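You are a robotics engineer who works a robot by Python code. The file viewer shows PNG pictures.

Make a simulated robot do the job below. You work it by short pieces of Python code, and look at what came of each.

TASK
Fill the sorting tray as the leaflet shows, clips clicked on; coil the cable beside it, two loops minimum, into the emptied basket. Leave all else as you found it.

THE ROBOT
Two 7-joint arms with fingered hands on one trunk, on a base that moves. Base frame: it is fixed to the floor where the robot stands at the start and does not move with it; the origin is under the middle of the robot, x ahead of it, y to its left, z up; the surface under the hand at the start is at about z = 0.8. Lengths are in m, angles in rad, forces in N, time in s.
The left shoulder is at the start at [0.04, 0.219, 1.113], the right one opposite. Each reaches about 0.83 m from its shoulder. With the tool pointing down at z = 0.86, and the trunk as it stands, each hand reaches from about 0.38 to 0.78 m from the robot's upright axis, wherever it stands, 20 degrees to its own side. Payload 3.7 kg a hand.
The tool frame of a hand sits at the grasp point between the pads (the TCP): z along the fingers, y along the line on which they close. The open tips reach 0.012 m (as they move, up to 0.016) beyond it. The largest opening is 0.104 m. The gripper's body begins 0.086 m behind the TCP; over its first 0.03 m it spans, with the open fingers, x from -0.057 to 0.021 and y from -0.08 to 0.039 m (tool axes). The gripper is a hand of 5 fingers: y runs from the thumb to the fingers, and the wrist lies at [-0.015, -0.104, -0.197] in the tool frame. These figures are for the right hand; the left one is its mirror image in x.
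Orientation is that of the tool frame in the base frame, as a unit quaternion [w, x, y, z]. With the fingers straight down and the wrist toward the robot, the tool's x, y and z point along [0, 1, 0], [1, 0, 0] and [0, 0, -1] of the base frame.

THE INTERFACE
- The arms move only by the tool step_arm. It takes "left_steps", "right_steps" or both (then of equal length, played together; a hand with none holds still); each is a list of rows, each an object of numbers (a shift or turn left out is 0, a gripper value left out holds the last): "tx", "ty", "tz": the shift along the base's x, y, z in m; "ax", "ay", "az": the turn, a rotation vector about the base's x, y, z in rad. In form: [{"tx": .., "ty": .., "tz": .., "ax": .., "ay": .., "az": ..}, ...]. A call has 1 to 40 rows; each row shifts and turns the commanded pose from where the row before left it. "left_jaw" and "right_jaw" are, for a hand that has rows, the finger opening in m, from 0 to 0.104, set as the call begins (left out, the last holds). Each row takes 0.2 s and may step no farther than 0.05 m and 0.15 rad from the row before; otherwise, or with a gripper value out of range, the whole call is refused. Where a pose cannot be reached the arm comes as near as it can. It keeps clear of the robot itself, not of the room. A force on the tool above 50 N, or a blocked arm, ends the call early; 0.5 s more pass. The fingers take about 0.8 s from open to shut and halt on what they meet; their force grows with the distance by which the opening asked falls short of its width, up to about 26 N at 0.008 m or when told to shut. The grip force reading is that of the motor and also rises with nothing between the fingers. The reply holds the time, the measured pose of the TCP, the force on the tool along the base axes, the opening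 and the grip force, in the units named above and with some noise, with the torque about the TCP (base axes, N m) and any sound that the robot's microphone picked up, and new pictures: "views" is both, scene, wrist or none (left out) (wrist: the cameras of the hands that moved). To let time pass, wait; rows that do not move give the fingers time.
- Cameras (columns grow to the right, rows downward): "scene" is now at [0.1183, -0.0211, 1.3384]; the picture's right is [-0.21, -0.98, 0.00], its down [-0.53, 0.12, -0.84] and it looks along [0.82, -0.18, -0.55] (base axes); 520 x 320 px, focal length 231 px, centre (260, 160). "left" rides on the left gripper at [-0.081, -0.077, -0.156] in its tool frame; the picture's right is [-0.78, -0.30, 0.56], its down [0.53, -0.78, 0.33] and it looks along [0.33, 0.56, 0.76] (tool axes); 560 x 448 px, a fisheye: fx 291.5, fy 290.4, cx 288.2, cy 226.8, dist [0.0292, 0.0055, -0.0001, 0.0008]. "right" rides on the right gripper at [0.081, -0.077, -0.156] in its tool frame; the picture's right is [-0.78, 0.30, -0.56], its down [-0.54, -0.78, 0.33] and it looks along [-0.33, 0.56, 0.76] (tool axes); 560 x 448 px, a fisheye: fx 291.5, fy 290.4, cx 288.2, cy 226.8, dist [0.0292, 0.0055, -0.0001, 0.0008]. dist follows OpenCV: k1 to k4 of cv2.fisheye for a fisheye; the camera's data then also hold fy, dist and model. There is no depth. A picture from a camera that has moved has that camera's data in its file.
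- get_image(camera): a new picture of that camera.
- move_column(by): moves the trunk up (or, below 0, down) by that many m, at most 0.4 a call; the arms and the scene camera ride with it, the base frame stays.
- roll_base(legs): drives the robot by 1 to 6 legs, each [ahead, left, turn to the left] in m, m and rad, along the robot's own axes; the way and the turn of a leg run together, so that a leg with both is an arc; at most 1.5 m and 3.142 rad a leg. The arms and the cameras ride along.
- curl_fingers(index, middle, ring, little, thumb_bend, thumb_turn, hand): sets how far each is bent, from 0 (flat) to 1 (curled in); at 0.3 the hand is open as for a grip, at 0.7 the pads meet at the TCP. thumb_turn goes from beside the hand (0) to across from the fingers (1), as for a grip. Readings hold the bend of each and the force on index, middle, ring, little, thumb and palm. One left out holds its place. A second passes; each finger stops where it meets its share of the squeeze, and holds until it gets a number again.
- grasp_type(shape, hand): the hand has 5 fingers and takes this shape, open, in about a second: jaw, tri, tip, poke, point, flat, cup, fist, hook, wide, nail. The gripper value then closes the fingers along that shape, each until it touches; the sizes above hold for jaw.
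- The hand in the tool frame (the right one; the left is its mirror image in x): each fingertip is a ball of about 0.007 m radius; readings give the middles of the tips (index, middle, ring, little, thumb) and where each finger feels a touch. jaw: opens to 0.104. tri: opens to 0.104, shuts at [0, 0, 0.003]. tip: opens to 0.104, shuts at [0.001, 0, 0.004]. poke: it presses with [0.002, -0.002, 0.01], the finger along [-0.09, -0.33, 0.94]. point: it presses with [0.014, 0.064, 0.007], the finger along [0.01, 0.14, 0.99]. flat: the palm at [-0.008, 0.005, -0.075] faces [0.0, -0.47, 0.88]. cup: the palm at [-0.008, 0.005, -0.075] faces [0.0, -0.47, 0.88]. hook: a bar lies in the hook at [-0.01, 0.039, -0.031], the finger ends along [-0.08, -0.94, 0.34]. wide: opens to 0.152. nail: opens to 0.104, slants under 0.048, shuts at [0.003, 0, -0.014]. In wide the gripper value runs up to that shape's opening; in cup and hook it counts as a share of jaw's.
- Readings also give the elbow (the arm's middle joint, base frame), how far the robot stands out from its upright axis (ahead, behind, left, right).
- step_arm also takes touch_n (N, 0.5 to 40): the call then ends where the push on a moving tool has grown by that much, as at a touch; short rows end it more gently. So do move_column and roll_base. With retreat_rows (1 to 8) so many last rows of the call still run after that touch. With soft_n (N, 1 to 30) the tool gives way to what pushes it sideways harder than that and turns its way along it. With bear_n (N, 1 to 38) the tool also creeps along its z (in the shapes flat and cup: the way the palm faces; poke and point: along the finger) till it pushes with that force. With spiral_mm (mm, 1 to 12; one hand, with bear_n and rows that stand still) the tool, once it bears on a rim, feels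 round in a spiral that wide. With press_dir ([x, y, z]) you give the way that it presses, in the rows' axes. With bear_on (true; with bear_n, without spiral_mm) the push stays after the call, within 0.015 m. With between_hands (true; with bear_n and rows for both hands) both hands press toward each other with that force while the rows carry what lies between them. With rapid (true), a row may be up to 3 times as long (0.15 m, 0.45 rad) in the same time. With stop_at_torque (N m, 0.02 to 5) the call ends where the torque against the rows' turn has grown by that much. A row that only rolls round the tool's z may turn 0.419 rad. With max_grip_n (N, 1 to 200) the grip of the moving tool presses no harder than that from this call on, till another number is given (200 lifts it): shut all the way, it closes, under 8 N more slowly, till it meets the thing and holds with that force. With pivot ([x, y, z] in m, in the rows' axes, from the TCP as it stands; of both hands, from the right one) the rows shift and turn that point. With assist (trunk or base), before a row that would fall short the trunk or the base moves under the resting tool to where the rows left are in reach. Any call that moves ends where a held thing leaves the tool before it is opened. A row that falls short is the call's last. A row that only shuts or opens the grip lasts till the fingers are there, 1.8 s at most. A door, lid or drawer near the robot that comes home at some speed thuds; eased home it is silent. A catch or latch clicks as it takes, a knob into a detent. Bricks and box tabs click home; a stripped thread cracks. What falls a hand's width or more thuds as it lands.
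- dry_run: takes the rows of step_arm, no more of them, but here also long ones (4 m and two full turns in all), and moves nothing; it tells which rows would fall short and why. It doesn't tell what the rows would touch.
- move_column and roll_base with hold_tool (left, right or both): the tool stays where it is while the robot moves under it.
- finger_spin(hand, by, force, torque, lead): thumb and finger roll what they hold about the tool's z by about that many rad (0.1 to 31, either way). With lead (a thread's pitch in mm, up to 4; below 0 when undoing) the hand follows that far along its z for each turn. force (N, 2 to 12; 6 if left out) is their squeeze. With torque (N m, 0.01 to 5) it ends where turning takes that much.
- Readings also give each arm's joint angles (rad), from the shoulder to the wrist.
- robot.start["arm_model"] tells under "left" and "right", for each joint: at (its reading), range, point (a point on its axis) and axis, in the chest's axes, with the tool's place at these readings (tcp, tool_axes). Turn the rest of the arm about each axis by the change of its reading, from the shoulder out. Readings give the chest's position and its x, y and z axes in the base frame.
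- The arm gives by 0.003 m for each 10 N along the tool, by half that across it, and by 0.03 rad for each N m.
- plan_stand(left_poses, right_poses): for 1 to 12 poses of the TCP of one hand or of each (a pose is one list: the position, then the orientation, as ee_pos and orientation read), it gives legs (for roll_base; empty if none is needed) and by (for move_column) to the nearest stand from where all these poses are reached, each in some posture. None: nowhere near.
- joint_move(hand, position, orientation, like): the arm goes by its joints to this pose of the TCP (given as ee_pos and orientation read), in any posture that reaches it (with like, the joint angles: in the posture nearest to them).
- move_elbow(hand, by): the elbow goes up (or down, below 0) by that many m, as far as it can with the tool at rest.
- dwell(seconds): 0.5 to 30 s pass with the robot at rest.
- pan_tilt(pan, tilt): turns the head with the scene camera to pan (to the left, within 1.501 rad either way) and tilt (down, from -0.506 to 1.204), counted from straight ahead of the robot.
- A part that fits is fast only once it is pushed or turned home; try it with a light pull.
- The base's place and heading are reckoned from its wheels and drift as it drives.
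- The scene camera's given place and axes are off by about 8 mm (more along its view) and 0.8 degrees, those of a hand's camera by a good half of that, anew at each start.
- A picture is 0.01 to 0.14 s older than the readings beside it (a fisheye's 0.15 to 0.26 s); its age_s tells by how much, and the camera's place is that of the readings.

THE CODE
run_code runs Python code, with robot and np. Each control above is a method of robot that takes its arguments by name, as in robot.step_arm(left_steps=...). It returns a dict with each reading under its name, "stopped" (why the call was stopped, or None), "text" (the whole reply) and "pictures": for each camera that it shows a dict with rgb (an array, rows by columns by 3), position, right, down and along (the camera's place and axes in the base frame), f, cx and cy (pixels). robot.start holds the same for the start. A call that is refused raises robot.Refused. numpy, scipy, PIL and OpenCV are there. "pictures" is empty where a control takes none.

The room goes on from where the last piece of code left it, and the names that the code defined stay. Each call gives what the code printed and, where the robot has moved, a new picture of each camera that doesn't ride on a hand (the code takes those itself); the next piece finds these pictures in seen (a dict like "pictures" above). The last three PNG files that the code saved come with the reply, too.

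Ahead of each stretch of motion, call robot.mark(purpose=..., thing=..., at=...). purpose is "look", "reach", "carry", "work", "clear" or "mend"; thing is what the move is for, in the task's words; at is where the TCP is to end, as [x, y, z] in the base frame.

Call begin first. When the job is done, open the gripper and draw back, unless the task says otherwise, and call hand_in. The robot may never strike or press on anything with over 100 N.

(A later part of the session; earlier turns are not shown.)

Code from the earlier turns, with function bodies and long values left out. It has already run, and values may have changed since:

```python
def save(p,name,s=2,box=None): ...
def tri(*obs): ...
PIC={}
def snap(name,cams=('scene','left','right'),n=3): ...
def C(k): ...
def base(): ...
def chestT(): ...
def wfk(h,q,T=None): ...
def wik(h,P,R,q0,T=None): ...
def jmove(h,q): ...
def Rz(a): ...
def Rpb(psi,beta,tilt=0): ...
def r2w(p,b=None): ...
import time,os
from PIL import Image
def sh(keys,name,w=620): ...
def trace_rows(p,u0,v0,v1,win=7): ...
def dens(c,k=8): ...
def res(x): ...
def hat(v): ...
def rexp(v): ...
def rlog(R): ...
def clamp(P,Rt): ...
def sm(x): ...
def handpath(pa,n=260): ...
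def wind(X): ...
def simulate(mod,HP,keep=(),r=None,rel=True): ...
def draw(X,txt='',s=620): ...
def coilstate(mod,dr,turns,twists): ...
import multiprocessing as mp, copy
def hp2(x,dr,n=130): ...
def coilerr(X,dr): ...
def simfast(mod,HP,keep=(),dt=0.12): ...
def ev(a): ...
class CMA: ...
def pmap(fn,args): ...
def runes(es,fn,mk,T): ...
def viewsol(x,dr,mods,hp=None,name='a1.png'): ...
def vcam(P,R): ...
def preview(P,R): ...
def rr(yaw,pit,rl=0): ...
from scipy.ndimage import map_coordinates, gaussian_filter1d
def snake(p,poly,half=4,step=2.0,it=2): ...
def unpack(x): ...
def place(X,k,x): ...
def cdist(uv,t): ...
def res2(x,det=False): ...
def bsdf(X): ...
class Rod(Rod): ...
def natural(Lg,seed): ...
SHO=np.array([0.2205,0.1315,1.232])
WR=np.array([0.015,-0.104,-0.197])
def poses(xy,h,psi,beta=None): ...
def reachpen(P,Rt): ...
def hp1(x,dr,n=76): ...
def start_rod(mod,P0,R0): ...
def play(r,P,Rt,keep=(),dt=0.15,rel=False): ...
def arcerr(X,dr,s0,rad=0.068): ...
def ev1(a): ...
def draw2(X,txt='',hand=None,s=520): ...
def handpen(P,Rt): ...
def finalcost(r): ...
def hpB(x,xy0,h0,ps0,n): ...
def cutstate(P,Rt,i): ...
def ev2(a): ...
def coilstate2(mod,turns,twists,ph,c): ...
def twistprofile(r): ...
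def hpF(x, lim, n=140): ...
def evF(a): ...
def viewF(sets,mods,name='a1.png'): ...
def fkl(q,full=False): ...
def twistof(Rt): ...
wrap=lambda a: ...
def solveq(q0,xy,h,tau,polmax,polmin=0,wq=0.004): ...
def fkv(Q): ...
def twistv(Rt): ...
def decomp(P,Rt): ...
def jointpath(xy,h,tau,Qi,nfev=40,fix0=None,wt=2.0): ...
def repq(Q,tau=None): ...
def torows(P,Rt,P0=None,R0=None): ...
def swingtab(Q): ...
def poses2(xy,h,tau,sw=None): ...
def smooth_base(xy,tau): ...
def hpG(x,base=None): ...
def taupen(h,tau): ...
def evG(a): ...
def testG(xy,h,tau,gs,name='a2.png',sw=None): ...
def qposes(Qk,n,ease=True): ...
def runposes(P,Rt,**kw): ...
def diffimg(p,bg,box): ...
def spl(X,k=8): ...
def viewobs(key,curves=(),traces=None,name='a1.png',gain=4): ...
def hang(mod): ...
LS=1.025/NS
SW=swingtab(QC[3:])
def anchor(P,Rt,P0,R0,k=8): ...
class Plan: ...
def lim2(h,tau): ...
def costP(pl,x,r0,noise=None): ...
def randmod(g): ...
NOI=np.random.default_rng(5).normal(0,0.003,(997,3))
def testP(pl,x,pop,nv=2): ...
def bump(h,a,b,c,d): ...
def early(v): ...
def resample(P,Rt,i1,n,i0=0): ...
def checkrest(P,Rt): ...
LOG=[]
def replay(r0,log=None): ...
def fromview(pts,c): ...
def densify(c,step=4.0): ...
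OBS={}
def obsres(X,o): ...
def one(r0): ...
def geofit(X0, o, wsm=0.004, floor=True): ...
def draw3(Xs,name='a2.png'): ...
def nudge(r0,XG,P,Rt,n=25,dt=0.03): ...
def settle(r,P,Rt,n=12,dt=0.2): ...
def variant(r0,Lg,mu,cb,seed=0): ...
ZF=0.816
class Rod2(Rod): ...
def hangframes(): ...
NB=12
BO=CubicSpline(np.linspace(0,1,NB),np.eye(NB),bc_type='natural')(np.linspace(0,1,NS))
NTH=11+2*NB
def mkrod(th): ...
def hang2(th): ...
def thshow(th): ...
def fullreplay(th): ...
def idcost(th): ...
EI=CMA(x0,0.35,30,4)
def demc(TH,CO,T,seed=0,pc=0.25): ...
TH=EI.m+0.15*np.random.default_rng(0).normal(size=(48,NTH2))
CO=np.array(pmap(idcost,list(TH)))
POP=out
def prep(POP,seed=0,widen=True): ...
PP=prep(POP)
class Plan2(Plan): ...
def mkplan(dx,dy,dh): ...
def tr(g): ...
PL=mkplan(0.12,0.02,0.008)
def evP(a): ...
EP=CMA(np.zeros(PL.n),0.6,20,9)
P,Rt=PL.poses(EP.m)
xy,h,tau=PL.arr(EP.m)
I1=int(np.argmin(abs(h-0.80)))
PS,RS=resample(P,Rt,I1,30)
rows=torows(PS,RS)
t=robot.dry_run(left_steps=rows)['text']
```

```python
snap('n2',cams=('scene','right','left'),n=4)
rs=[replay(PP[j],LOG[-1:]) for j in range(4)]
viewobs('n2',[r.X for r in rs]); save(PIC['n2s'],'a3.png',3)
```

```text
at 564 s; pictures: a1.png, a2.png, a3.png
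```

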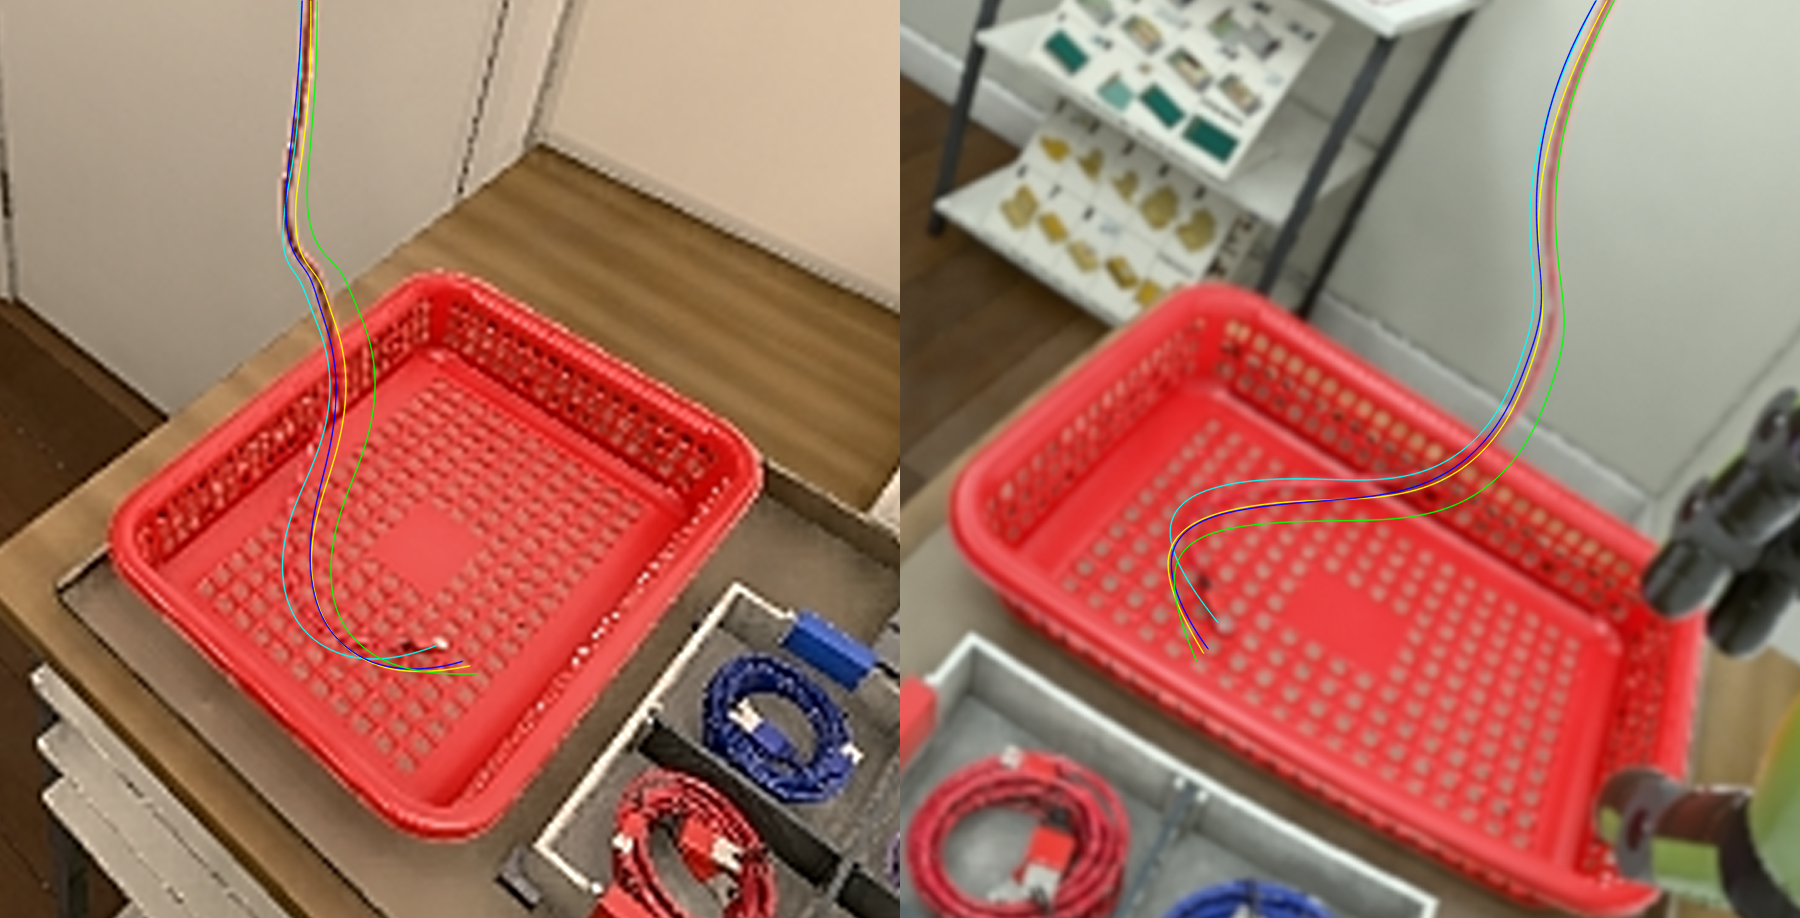

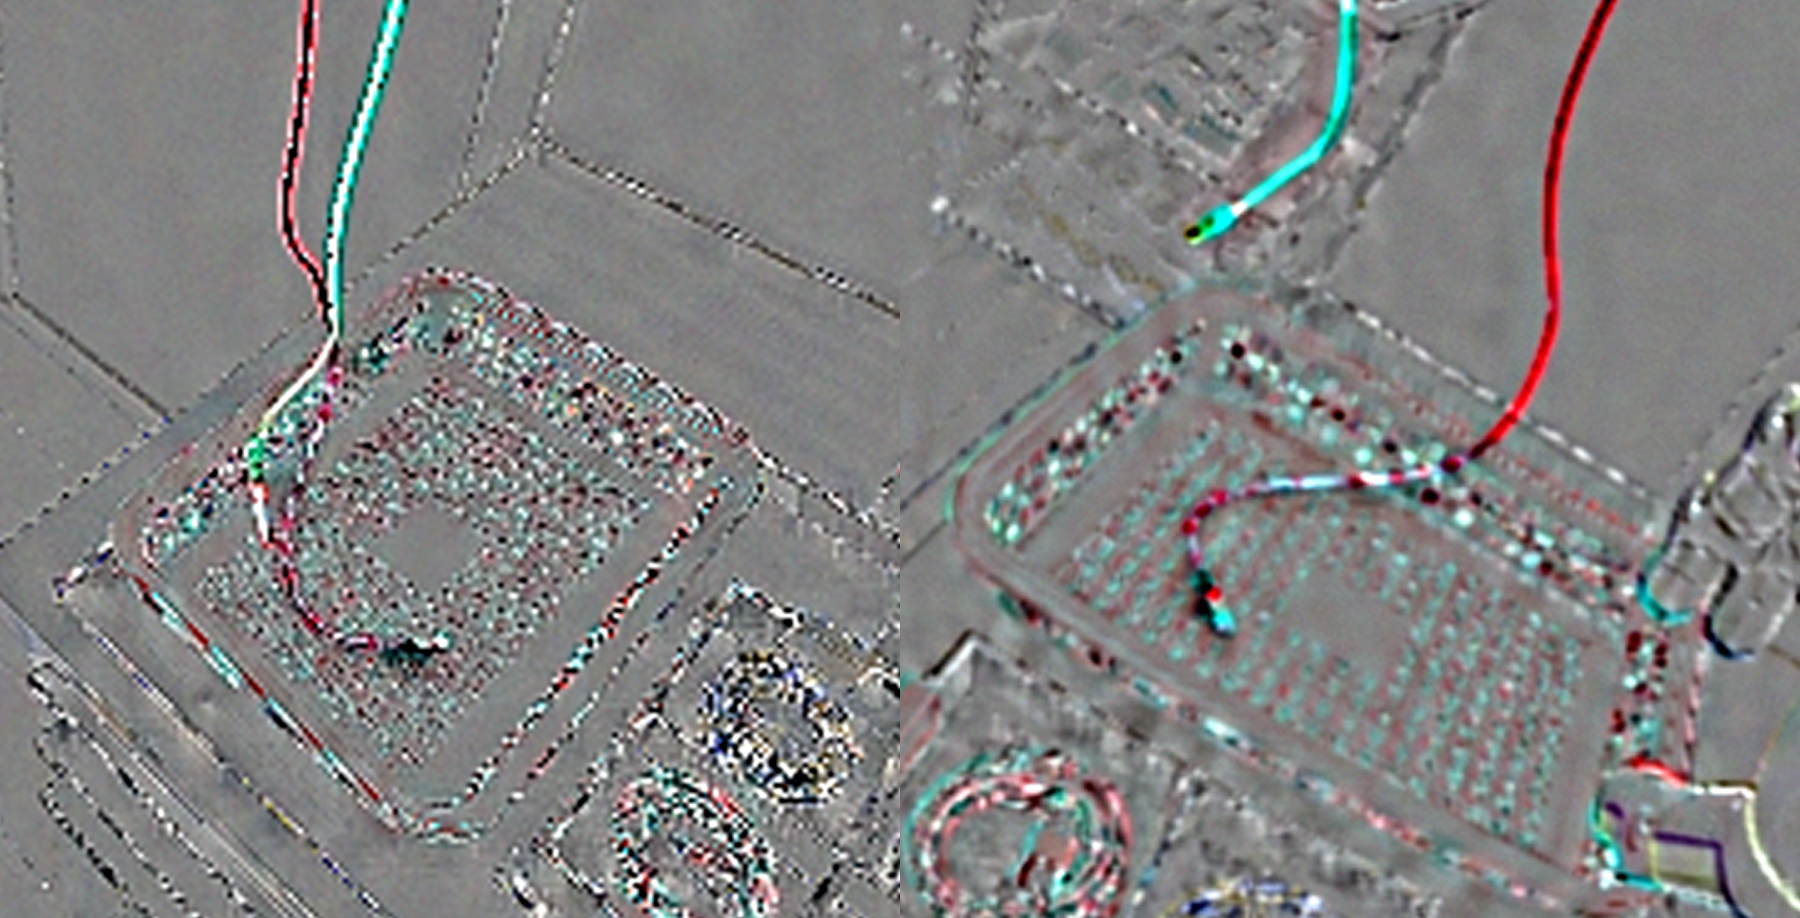

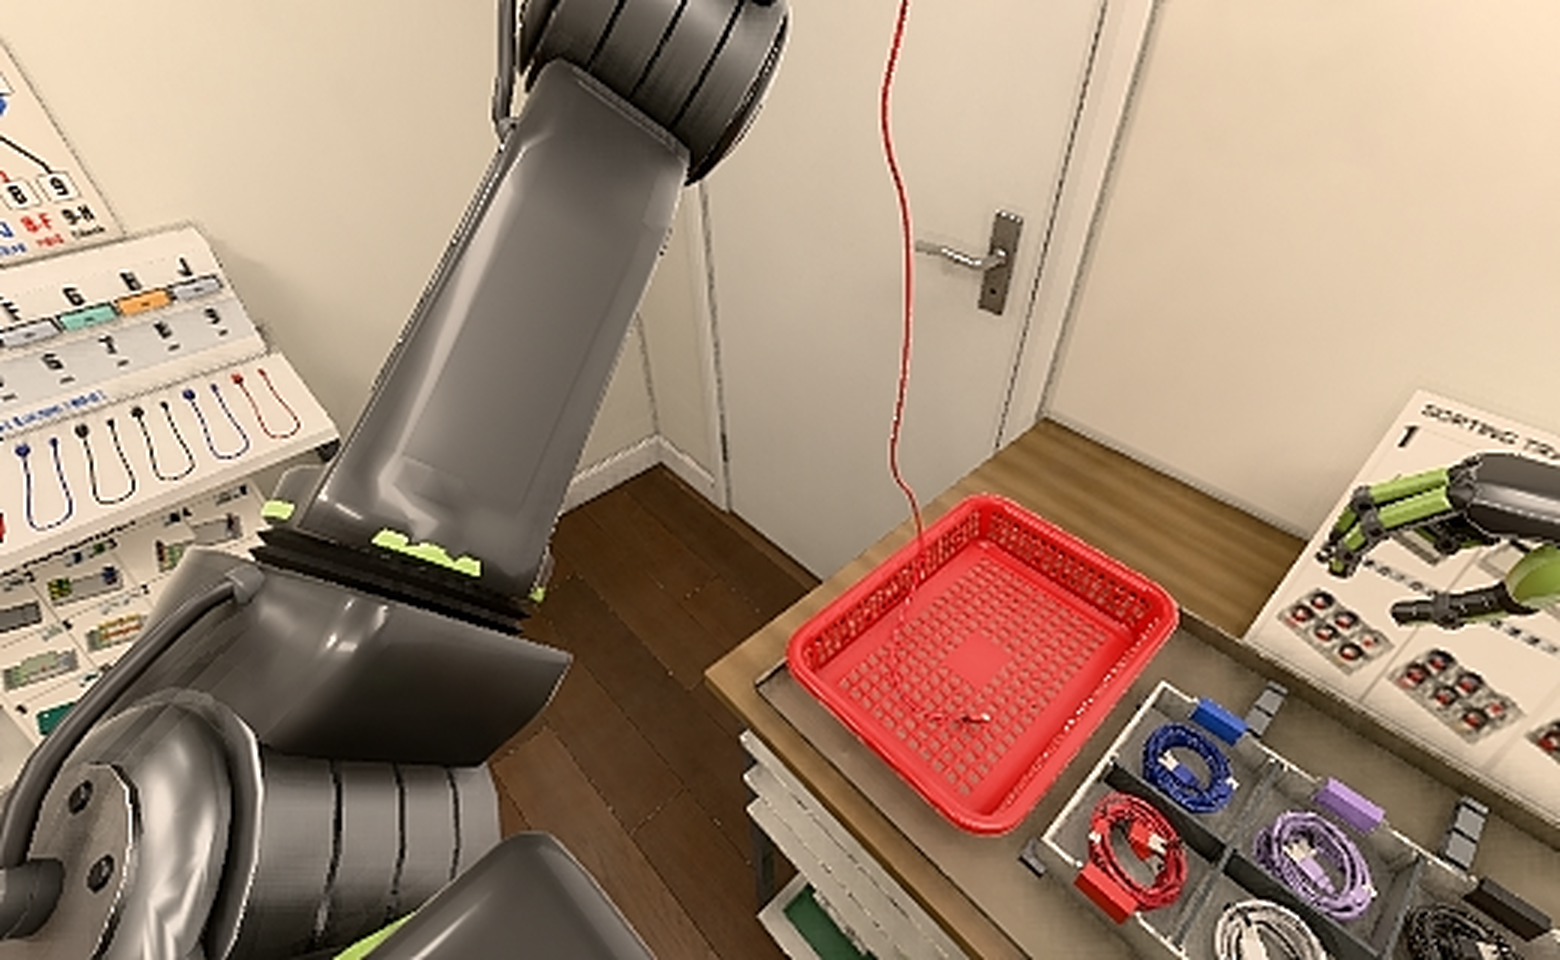

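```python
def addobs(key,spts,rpts,ts,tr,up=None,w=1):
    o_=dict(nlog=len(LOG),cs=C(key+'s'),cr=C(key+'r'),w=w)
    cat=lambda L,c:np.vstack([densify(fromview(p,c)) for p in L]) if L else np.zeros((0,2))
    o_['s']=cat(spts,'s'); o_['r']=cat(rpts,'r')
    if up is not None: o_['s']=np.vstack([up,o_['s']])
    if ts: o_['ts']=fromview([ts],'s')[0]
    if tr: o_['tr']=fromview([tr],'r')[0]
    OBS[key]=o_
    if ts and tr: print(tri((o_['cs'],*o_['ts']),(o_['cr'],*o_['tr'])))
    return o_
addobs('n2',[[(308,5),(298,120),(286,190),(291,235),(318,275),(332,330),(331,385),(318,445),(298,495),(285,540),(291,595),(320,632),(365,646),(405,649)]],
 [[(1606,5),(1570,90),(1552,180),(1553,280),(1548,340),(1522,400),(1490,443),(1450,464),(1390,478),(1320,485),(1255,490),(1212,503),(1190,530),(1198,570),(1213,597)]],(448,643),(1229,634),up=trace_rows(PIC['n2s'],301,0,110)[::4])
def refit(T1=150,T2=250,sig=0.3,seed=0):
    global TH,CO,EI,POP
    CO=np.array(pmap(idcost,list(TH))); b=np.argsort(CO)[:6]; print('best before',CO[b].round(1))
    EI=CMA(TH[b[0]],sig,24,seed); runes(EI,idcost,lambda x,g:x,T1); thshow(EI.m[:NTH]); print(EI.m[NTH:].round(2))
    TH=EI.m+0.45*(TH-TH.mean(0))+0.05*np.random.default_rng(seed).normal(size=TH.shape); CO=np.array(pmap(idcost,list(TH))); demc(TH,CO,T2,seed)
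    outs=[fullreplay(th) for th in TH]; POP=[o_[0] for o_ in outs]
    for k,o_ in OBS.items(): print(k,np.percentile([np.sqrt((obsres(x[1][o_['nlog']],o_)**2).mean())*1000 for x in outs],[5,50,95]).round(1))
refit(220,300,0.35,1)
b=np.argsort(CO); viewobs('n2',[POP[j].X for j in b[:4]],OBS['n2'])
```

```text
(array([0.68043138, 0.09155697, 0.81317592]), [array([-0.1, -0.3]), array([-0.5,  0.3])])
best before [55.2 58.4 60.3 60.3 61.8 63.2]
221 131 0.01 [[40840, 41084], [40614, 41208], [40640, 41090], [40544, 41176], [40491, 41201], [40603, 40977], [40495, 41093], [40431, 40869], [40438, 40738], [40421, 40722], [40394, 40657], [40434, 40652]]
Lg 0.104 mu 0.44 cb 0.63 tip 0.158 roll 0.0004 rollp 0.0081 fj/B 0.46 zf -0.0004 [-0.9 -0.2  0.1] 1.7
[0.11 2.39]
acc 0.35 gens 89 cost [44.  46.6 52.1]
mean [ 0.6 -1.6 -0.7  2.3 -0.1  1.2  0.1 -0.2 -1.  -0.3  0.1] sd [0.1 0.3 0.1 0.1 0.4 0.2 0.1 0.4 0.3 0.2 0.2] 0.27
n1 [2.5 3.3 3.8]
n0 [2.1 2.6 3.1]
n2 [3.5 4.2 4.9]
at 564 s; pictures: a1.png, a2.png
```

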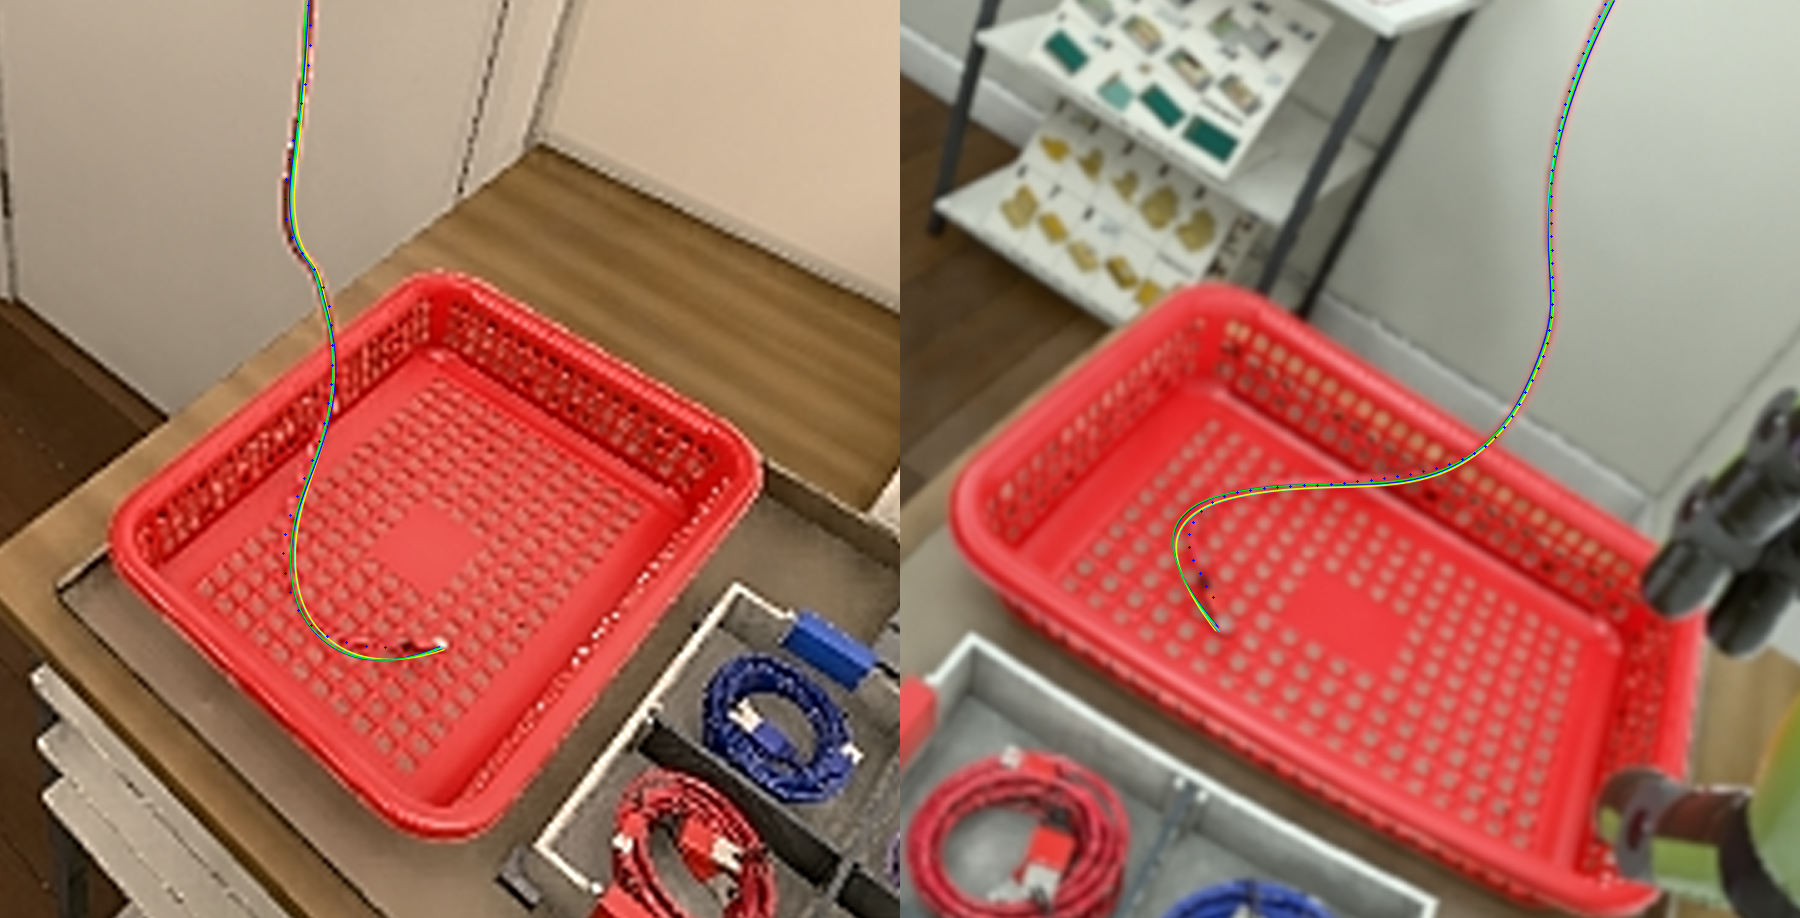

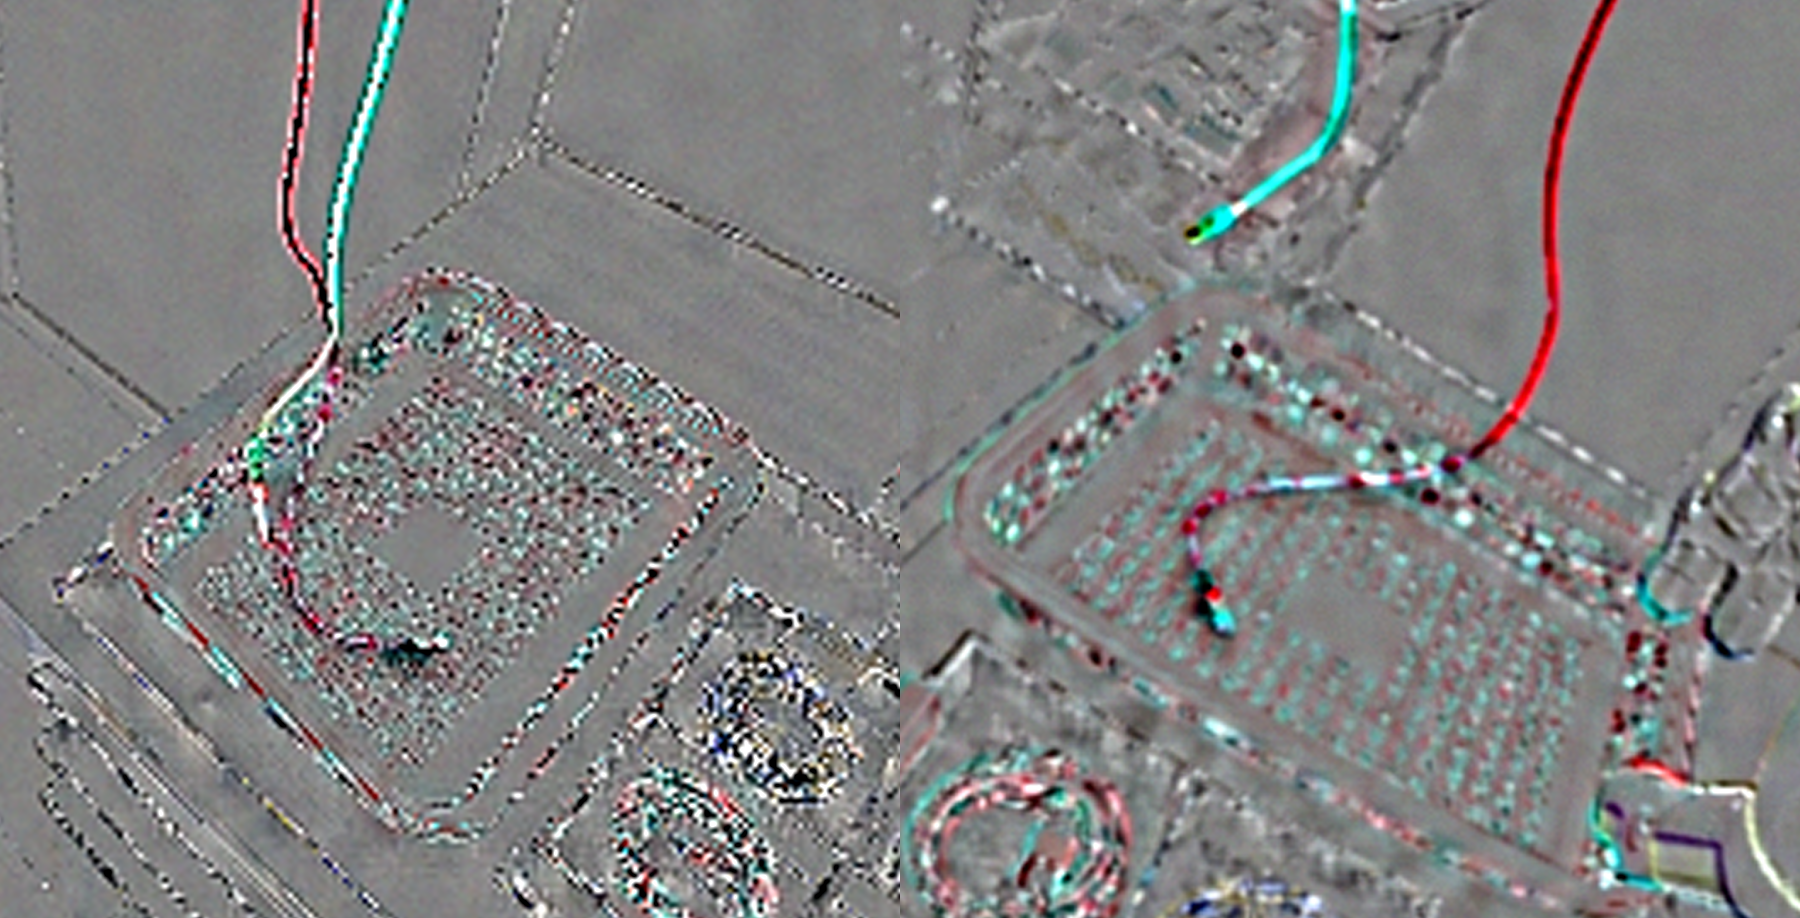

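```python
def prep(POP,seed=0,smu=0.12,sc=0.1,so=0.8):
    rg=np.random.default_rng(seed); out=[]
    for r0 in POP:
        r=copy.copy(r0); r.w=r.w.copy(); r.w[0]=0.15; r.w[1]=0.09
        r.mu=float(r.mu*np.exp(smu*rg.normal())); r.K=r.K*[np.exp(sc*rg.normal()+0.03),1,1]
        hang_=sm((r.X[1:-1,2]-ZF-0.05)/0.2)[:,None]; r.O0=r.O0.copy(); r.O0[:,1:]+=so*LS*hang_*(BO@rg.normal(size=(NB,2))); r.O0[:,1:]*=1+0.06*rg.normal()*hang_
        out.append(r)
    return out
PP=prep(POP)
def lim2(h,tau):
    lo=np.interp(h,[0,0.1,0.25,0.45,0.6,0.8,1],[-250,-240,-190,-100,-40,0,20])
    return 2e-4*np.maximum(lo-tau,0).max()+2e-4*np.maximum(tau-np.interp(h,[0.5,0.8,1],[80,140,165]),0).max()+3e-5*np.maximum(np.diff(tau),0).sum()
def costP(pl,x,r0,noise=None):
    xy,h,tau=pl.arr(x); P,Rt=pl.poses(x); r=copy.copy(r0); r.rim=0
    e=0.5*handpen(P,Rt)+lim2(h,tau)+0.3*max(np.linalg.norm(P+Rt@WR-SHO,axis=1).max()-0.597,0)+0.004*np.linalg.norm(np.diff(xy,axis=0),axis=1).sum()+0.0001*np.mean(x**2)
    e+=0.2*np.maximum(-0.0-xy[:,1],0)[h<0.42].max(initial=0)
    if noise is not None:
        w=sm(np.arange(len(P))/10); P=P+np.outer(w,noise[:3])*np.c_[w*0+1,w*0+1,sm(h/0.2)]
    ks=[(int(np.argmin(abs(pl.h-hh))),s0,wt) for hh,s0,wt in((0.6,0.72,0.15),(0.44,0.56,0.15),(0.3,0.4,0.2),(0.18,0.26,0.2),(0.0,0,0.15)) if hh<pl.h[0]-0.05 or hh==0]
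    fr=play(r,P,Rt,keep=[k[0] for k in ks],rel=True)
    e+=finalcost(r)+sum(k[2]*arcerr(X,-1,k[1],0.063) for k,X in zip(ks,fr))
    return e if np.isfinite(e) else 1
xyo,ho,to=PL.arr(EP.m); xyo,ho,to=xyo[I1:],ho[I1:],to[I1:]
ho=np.interp(np.arange(len(ho)),[0,len(ho)*0.78,len(ho)*0.9,len(ho)-1],[ho[0],0.13,0.04,0.014])*sm(np.arange(len(ho))/30)+ho*(1-sm(np.arange(len(ho))/30))
RUNS=[]
for dt_,dxy in((0,(0,0)),(-50,(0,0)),(-25,(0.04,0.0)),(25,(-0.03,-0.02))):
    b=bump(ho,0.62,0.42,0.3,0.12); pl=Plan2(xyo+np.outer(b,dxy),ho,to+dt_*b,14,8,0); es=CMA(np.zeros(pl.n),0.8,20,len(RUNS)); RUNS.append((pl,es))
    runes(es,lambda a:costP(pl,a[0],PP[(a[1]*7)%48],NOI[a[1]%997]),lambda x,g:(x,g),140)
```

```text
140 56 0.31 [[112, 122], [118, 123], [114, 116], [103, 105], [73, 78], [102, 104], [72, 116], [78, 84], [73, 78], [79, 84], [71, 78], [105, 110]]
142 57 0.25 [[116, 121], [110, 113], [100, 104], [72, 77], [99, 104], [81, 116], [76, 84], [72, 73], [74, 83], [70, 79], [103, 111], [61, 66]]
141 54 0.37 [[58, 64], [69, 112], [113, 118], [116, 121], [73, 110], [101, 105], [64, 68], [67, 88], [68, 112], [62, 67], [61, 66], [60, 72]]
142 58 0.3 [[112, 116], [97, 103], [74, 79], [70, 103], [73, 86], [72, 75], [73, 77], [71, 82], [68, 78], [107, 112], [66, 73], [63, 65]]
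at 564 s; pictures: none, as the robot has not moved
```

```python
testP(RUNS[2][0],RUNS[2][1].m,PP[:36],nv=3); os.replace('a1.png','a2.png'); Image.open('a2.png').save('a2.png'); testP(RUNS[3][0],RUNS[3][1].m,PP[:36],nv=3)
```

```text
[(np.float64(0.79), [0.654, 0.22], 111), (np.float64(0.74), [0.721, 0.094], 89), (np.float64(0.71), [0.701, 0.082], 71), (np.float64(0.66), [0.602, 0.042], 64), (np.float64(0.62), [0.539, -0.016], 72), (np.float64(0.58), [0.587, 0.011], 78), (np.float64(0.53), [0.662, 0.084], 57), (np.float64(0.49), [0.703, 0.153], 25), (np.float64(0.44), [0.74, 0.158], 5), (np.float64(0.4), [0.763, 0.101], -11), (np.float64(0.35), [0.798, 0.04], -8), (np.float64(0.31), [0.796, 0.031], -19), (np.float64(0.26), [0.784, 0.029], -72), (np.float64(0.22), [0.662, 0.077], -148), (np.float64(0.18), [0.55, 0.146], -205), (np.float64(0.13), [0.556, 0.198], -223), (np.float64(0.09), [0.673, 0.192], -218), (np.float64(0.05), [0.733, 0.175], -211), (np.float64(0.03), [0.708, 0.171], -214), (np.float64(0.01), [0.695, 0.185], -235)] hand 0.0
ok 0.3055555555555556 0.3333333333333333 [1.31652779 1.97873076]
[(np.float64(0.79), [0.654, 0.22], 111), (np.float64(0.74), [0.662, 0.077], 91), (np.float64(0.71), [0.655, 0.049], 73), (np.float64(0.66), [0.587, 0.031], 62), (np.float64(0.62), [0.502, 0.033], 60), (np.float64(0.58), [0.533, 0.054], 56), (np.float64(0.53), [0.636, 0.096], 28), (np.float64(0.49), [0.704, 0.147], 0), (np.float64(0.44), [0.697, 0.133], -3), (np.float64(0.4), [0.683, 0.093], -3), (np.float64(0.35), [0.75, 0.055], 6), (np.float64(0.31), [0.788, 0.052], -10), (np.float64(0.26), [0.761, 0.063], -67), (np.float64(0.22), [0.682, 0.078], -141), (np.float64(0.18), [0.61, 0.096], -197), (np.float64(0.13), [0.579, 0.136], -225), (np.float64(0.09), [0.637, 0.167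], -233), (np.float64(0.05), [0.681, 0.171], -234), (np.float64(0.03), [0.673, 0.157], -229), (np.float64(0.01), [0.669, 0.159], -230)] hand 0.0
ok 0.4444444444444444 0.4444444444444444 [1.70528936 1.93832593]
at 564 s; pictures: a2.png, a1.png
```

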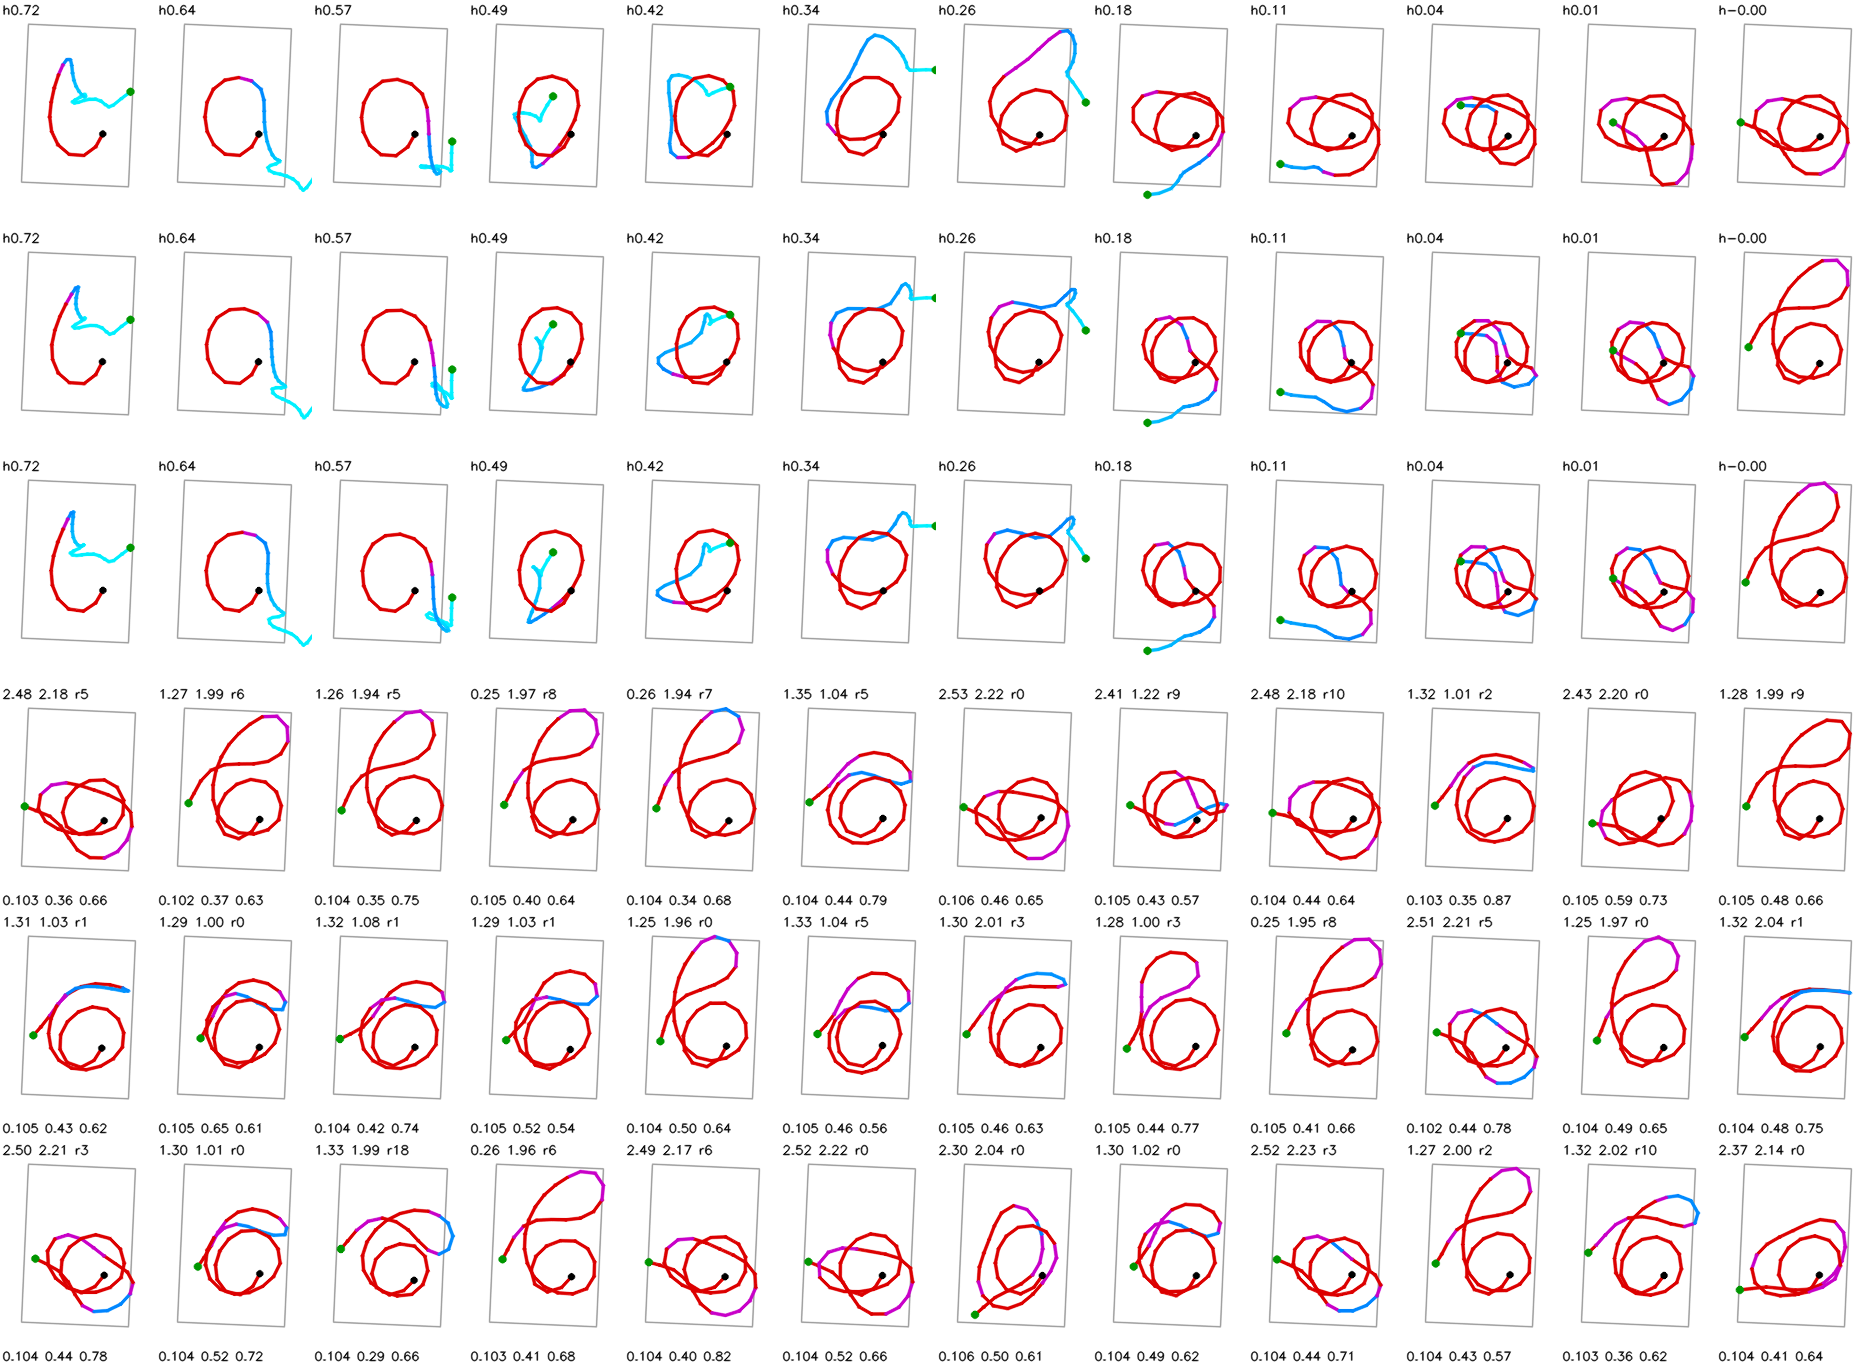

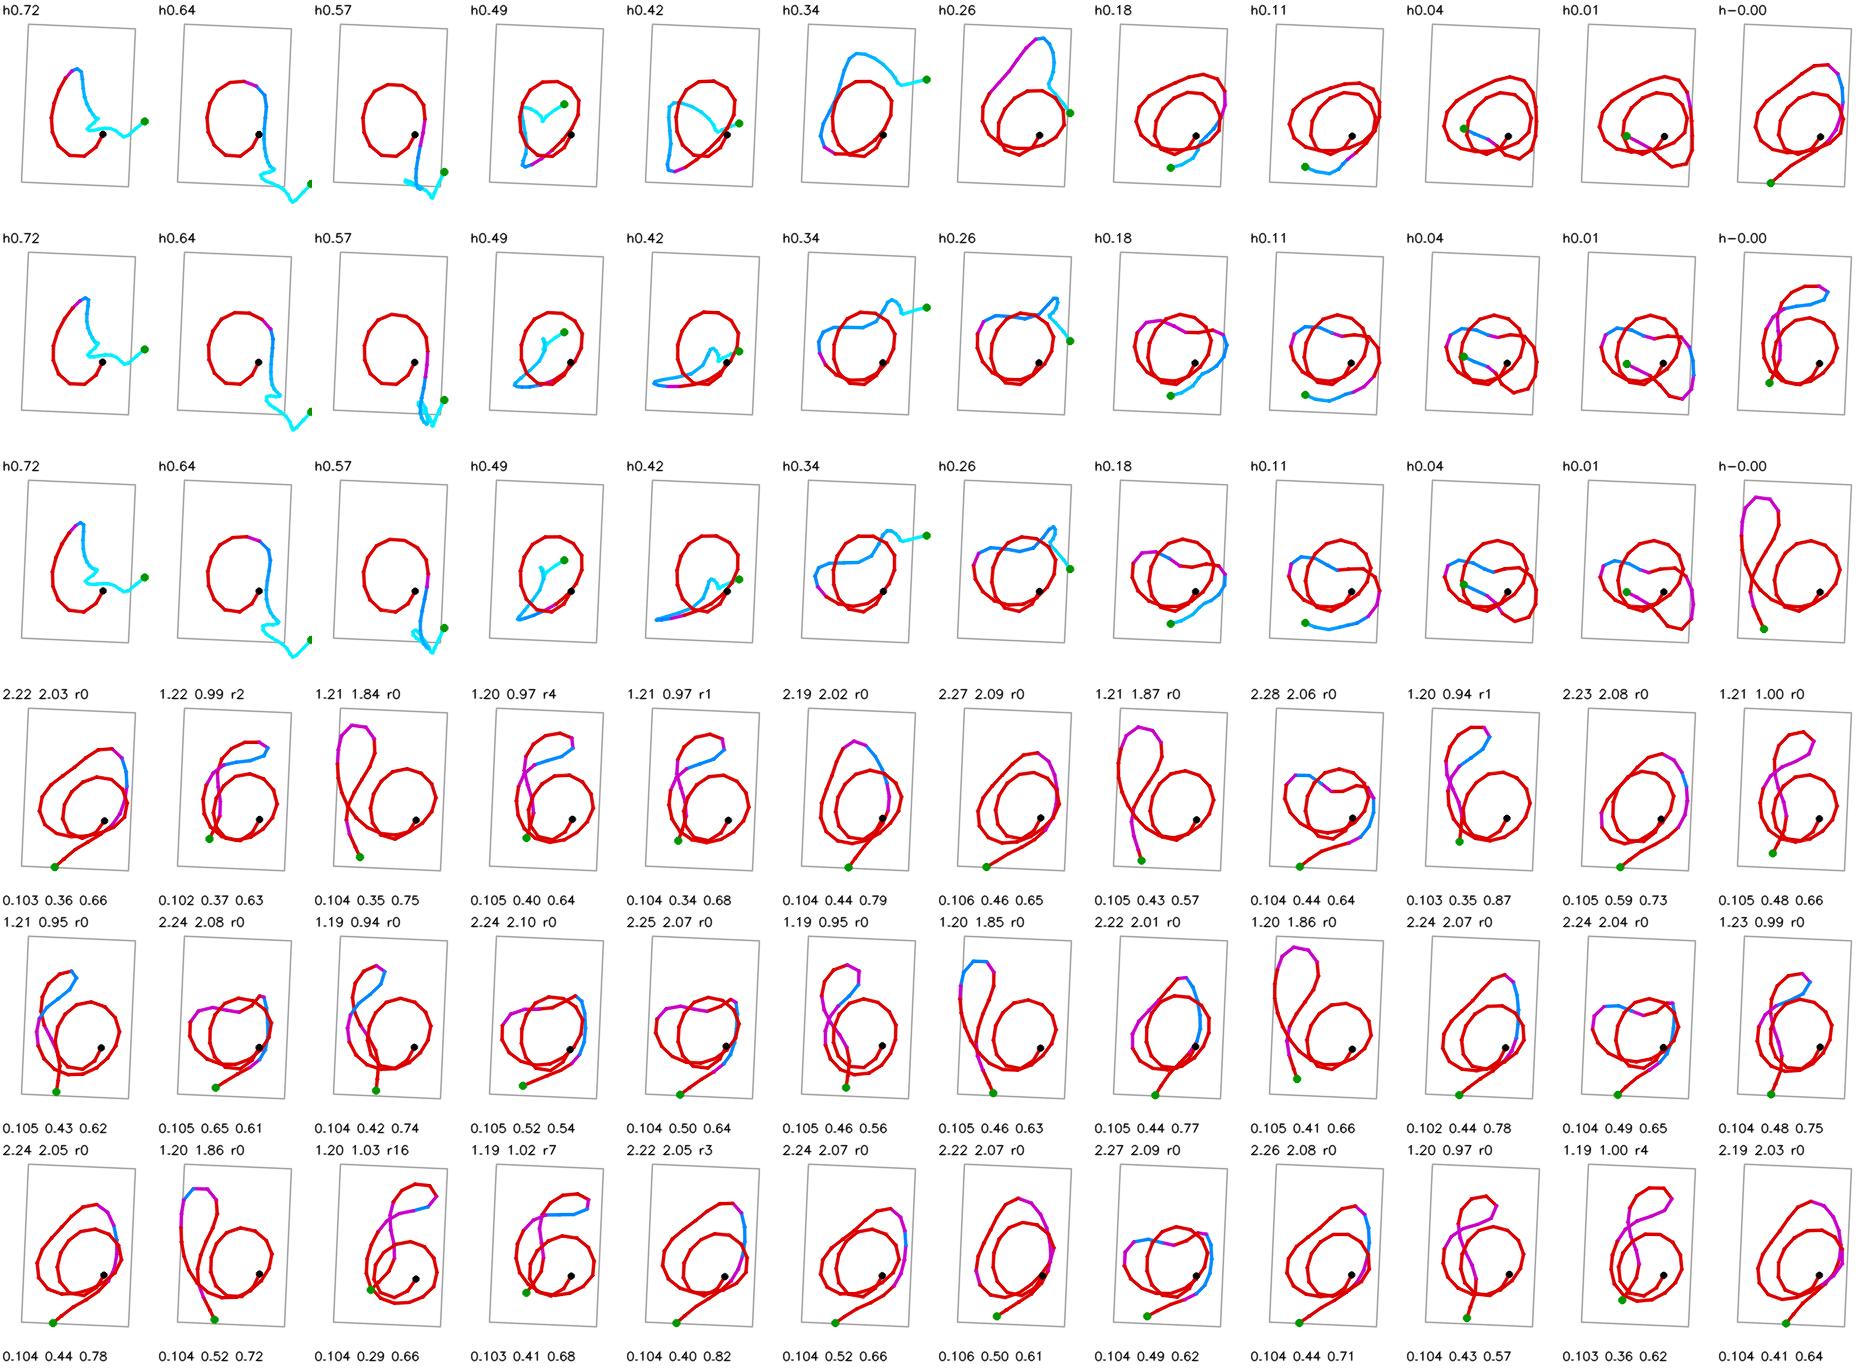

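```python
LIMLO=[-440,-425,-360,-170,-50,0,20]
def lim2(h,tau):
    lo=np.interp(h,[0,0.1,0.25,0.45,0.6,0.8,1],LIMLO)
    return 2e-4*np.maximum(lo-tau,0).max()+2e-4*np.maximum(tau-np.interp(h,[0.5,0.8,1],[110,140,165]),0).max()+3e-5*np.maximum(np.diff(tau),0).sum()
SWK=SW
SW=(np.array([0,0.1,0.3,0.6,0.8]),np.array([88,80,70,75,np.interp(0.8,SWK[0],SWK[1])]),np.array([100,100,95,75,np.interp(0.8,SWK[0],SWK[2])]))
xy3,h3,t3=RUNS[3][0].arr(RUNS[3][1].m); RUN2=[]
for tt in([-430,-400,-300,-130,-10,111],[-430,-380,-220,-70,20,111]):
    tq_=gaussian_filter1d(np.interp(h3,[0.02,0.1,0.25,0.45,0.6,0.79],tt),3,mode='nearest'); tq_+=(t3[0]-tq_[0])*(1-sm(np.arange(len(h3))/10))
    pl=Plan2(xy3,h3,tq_,14,8,0); es=CMA(np.zeros(pl.n),0.8,20,11+len(RUN2)); RUN2.append((pl,es))
    runes(es,lambda a:costP(pl,a[0],PP[(a[1]*7)%48],NOI[a[1]%997]),lambda x,g:(x,g),260)
testP(RUN2[0][0],RUN2[0][1].m,PP[:36],nv=3); Image.open('a1.png').save('a2.png'); testP(RUN2[1][0],RUN2[1][1].m,PP[:36],nv=3)
```

```text
261 104 0.21 [[65, 67], [73, 115], [62, 66], [63, 67], [82, 93], [63, 66], [71, 87], [68, 70], [70, 78], [71, 73], [66, 68], [62, 64]]
262 101 0.18 [[71, 164], [43, 155], [38, 43], [63, 108], [115, 118], [61, 102], [50, 51], [134, 139], [55, 104], [54, 56], [43, 45], [51, 159]]
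[(np.float64(0.79), [0.654, 0.22], 111), (np.float64(0.74), [0.628, 0.148], 106), (np.float64(0.71), [0.64, 0.117], 91), (np.float64(0.66), [0.601, 0.047], 51), (np.float64(0.62), [0.516, 0.024], -1), (np.float64(0.58), [0.592, 0.06], -40), (np.float64(0.53), [0.656, 0.096], -53), (np.float64(0.49), [0.631, 0.127], -69), (np.float64(0.44), [0.658, 0.149], -120), (np.float64(0.4), [0.67, 0.137], -192), (np.float64(0.35), [0.72, 0.093], -247), (np.float64(0.31), [0.742, 0.066], -257), (np.float64(0.26), [0.706, 0.044], -259), (np.float64(0.22), [0.65, 0.024], -270), (np.float64(0.18), [0.629, 0.033], -294), (np.float64(0.13), [0.628, 0.104], -333), (np.float64(0.09), [0.647, 0.171], -375), (np.float64(0.05), [0.693, 0.182], -407), (np.float64(0.03), [0.714, 0.143], -425), (np.float64(0.01), [0.684, 0.099], -434)] hand 0.0
ok 0.9444444444444444 0.9444444444444444 [2.62254051 2.49926531]
[(np.float64(0.79), [0.654, 0.22], 111), (np.float64(0.74), [0.653, 0.079], 108), (np.float64(0.71), [0.602, 0.048], 104), (np.float64(0.66), [0.53, 0.015], 90), (np.float64(0.62), [0.511, -0.006], 67), (np.float64(0.58), [0.511, 0.018], 30), (np.float64(0.53), [0.588, 0.098], -17), (np.float64(0.49), [0.7, 0.179], -55), (np.float64(0.44), [0.723, 0.138], -65), (np.float64(0.4), [0.689, 0.059], -69), (np.float64(0.35), [0.681, 0.022], -114), (np.float64(0.31), [0.682, 0.052], -183), (np.float64(0.26), [0.702, 0.077], -228), (np.float64(0.22), [0.68, 0.098], -227), (np.float64(0.18), [0.655, 0.113], -222), (np.float64(0.13), [0.635, 0.146], -262), (np.float64(0.09), [0.612, 0.18], -337), (np.float64(0.05), [0.622, 0.164], -400), (np.float64(0.03), [0.642, 0.126], -429), (np.float64(0.01), [0.651, 0.138], -434)] hand 0.0
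ok 0.7222222222222222 0.8055555555555556 [2.52079256 2.2437632 ]
at 564 s; pictures: a2.png, a1.png
```

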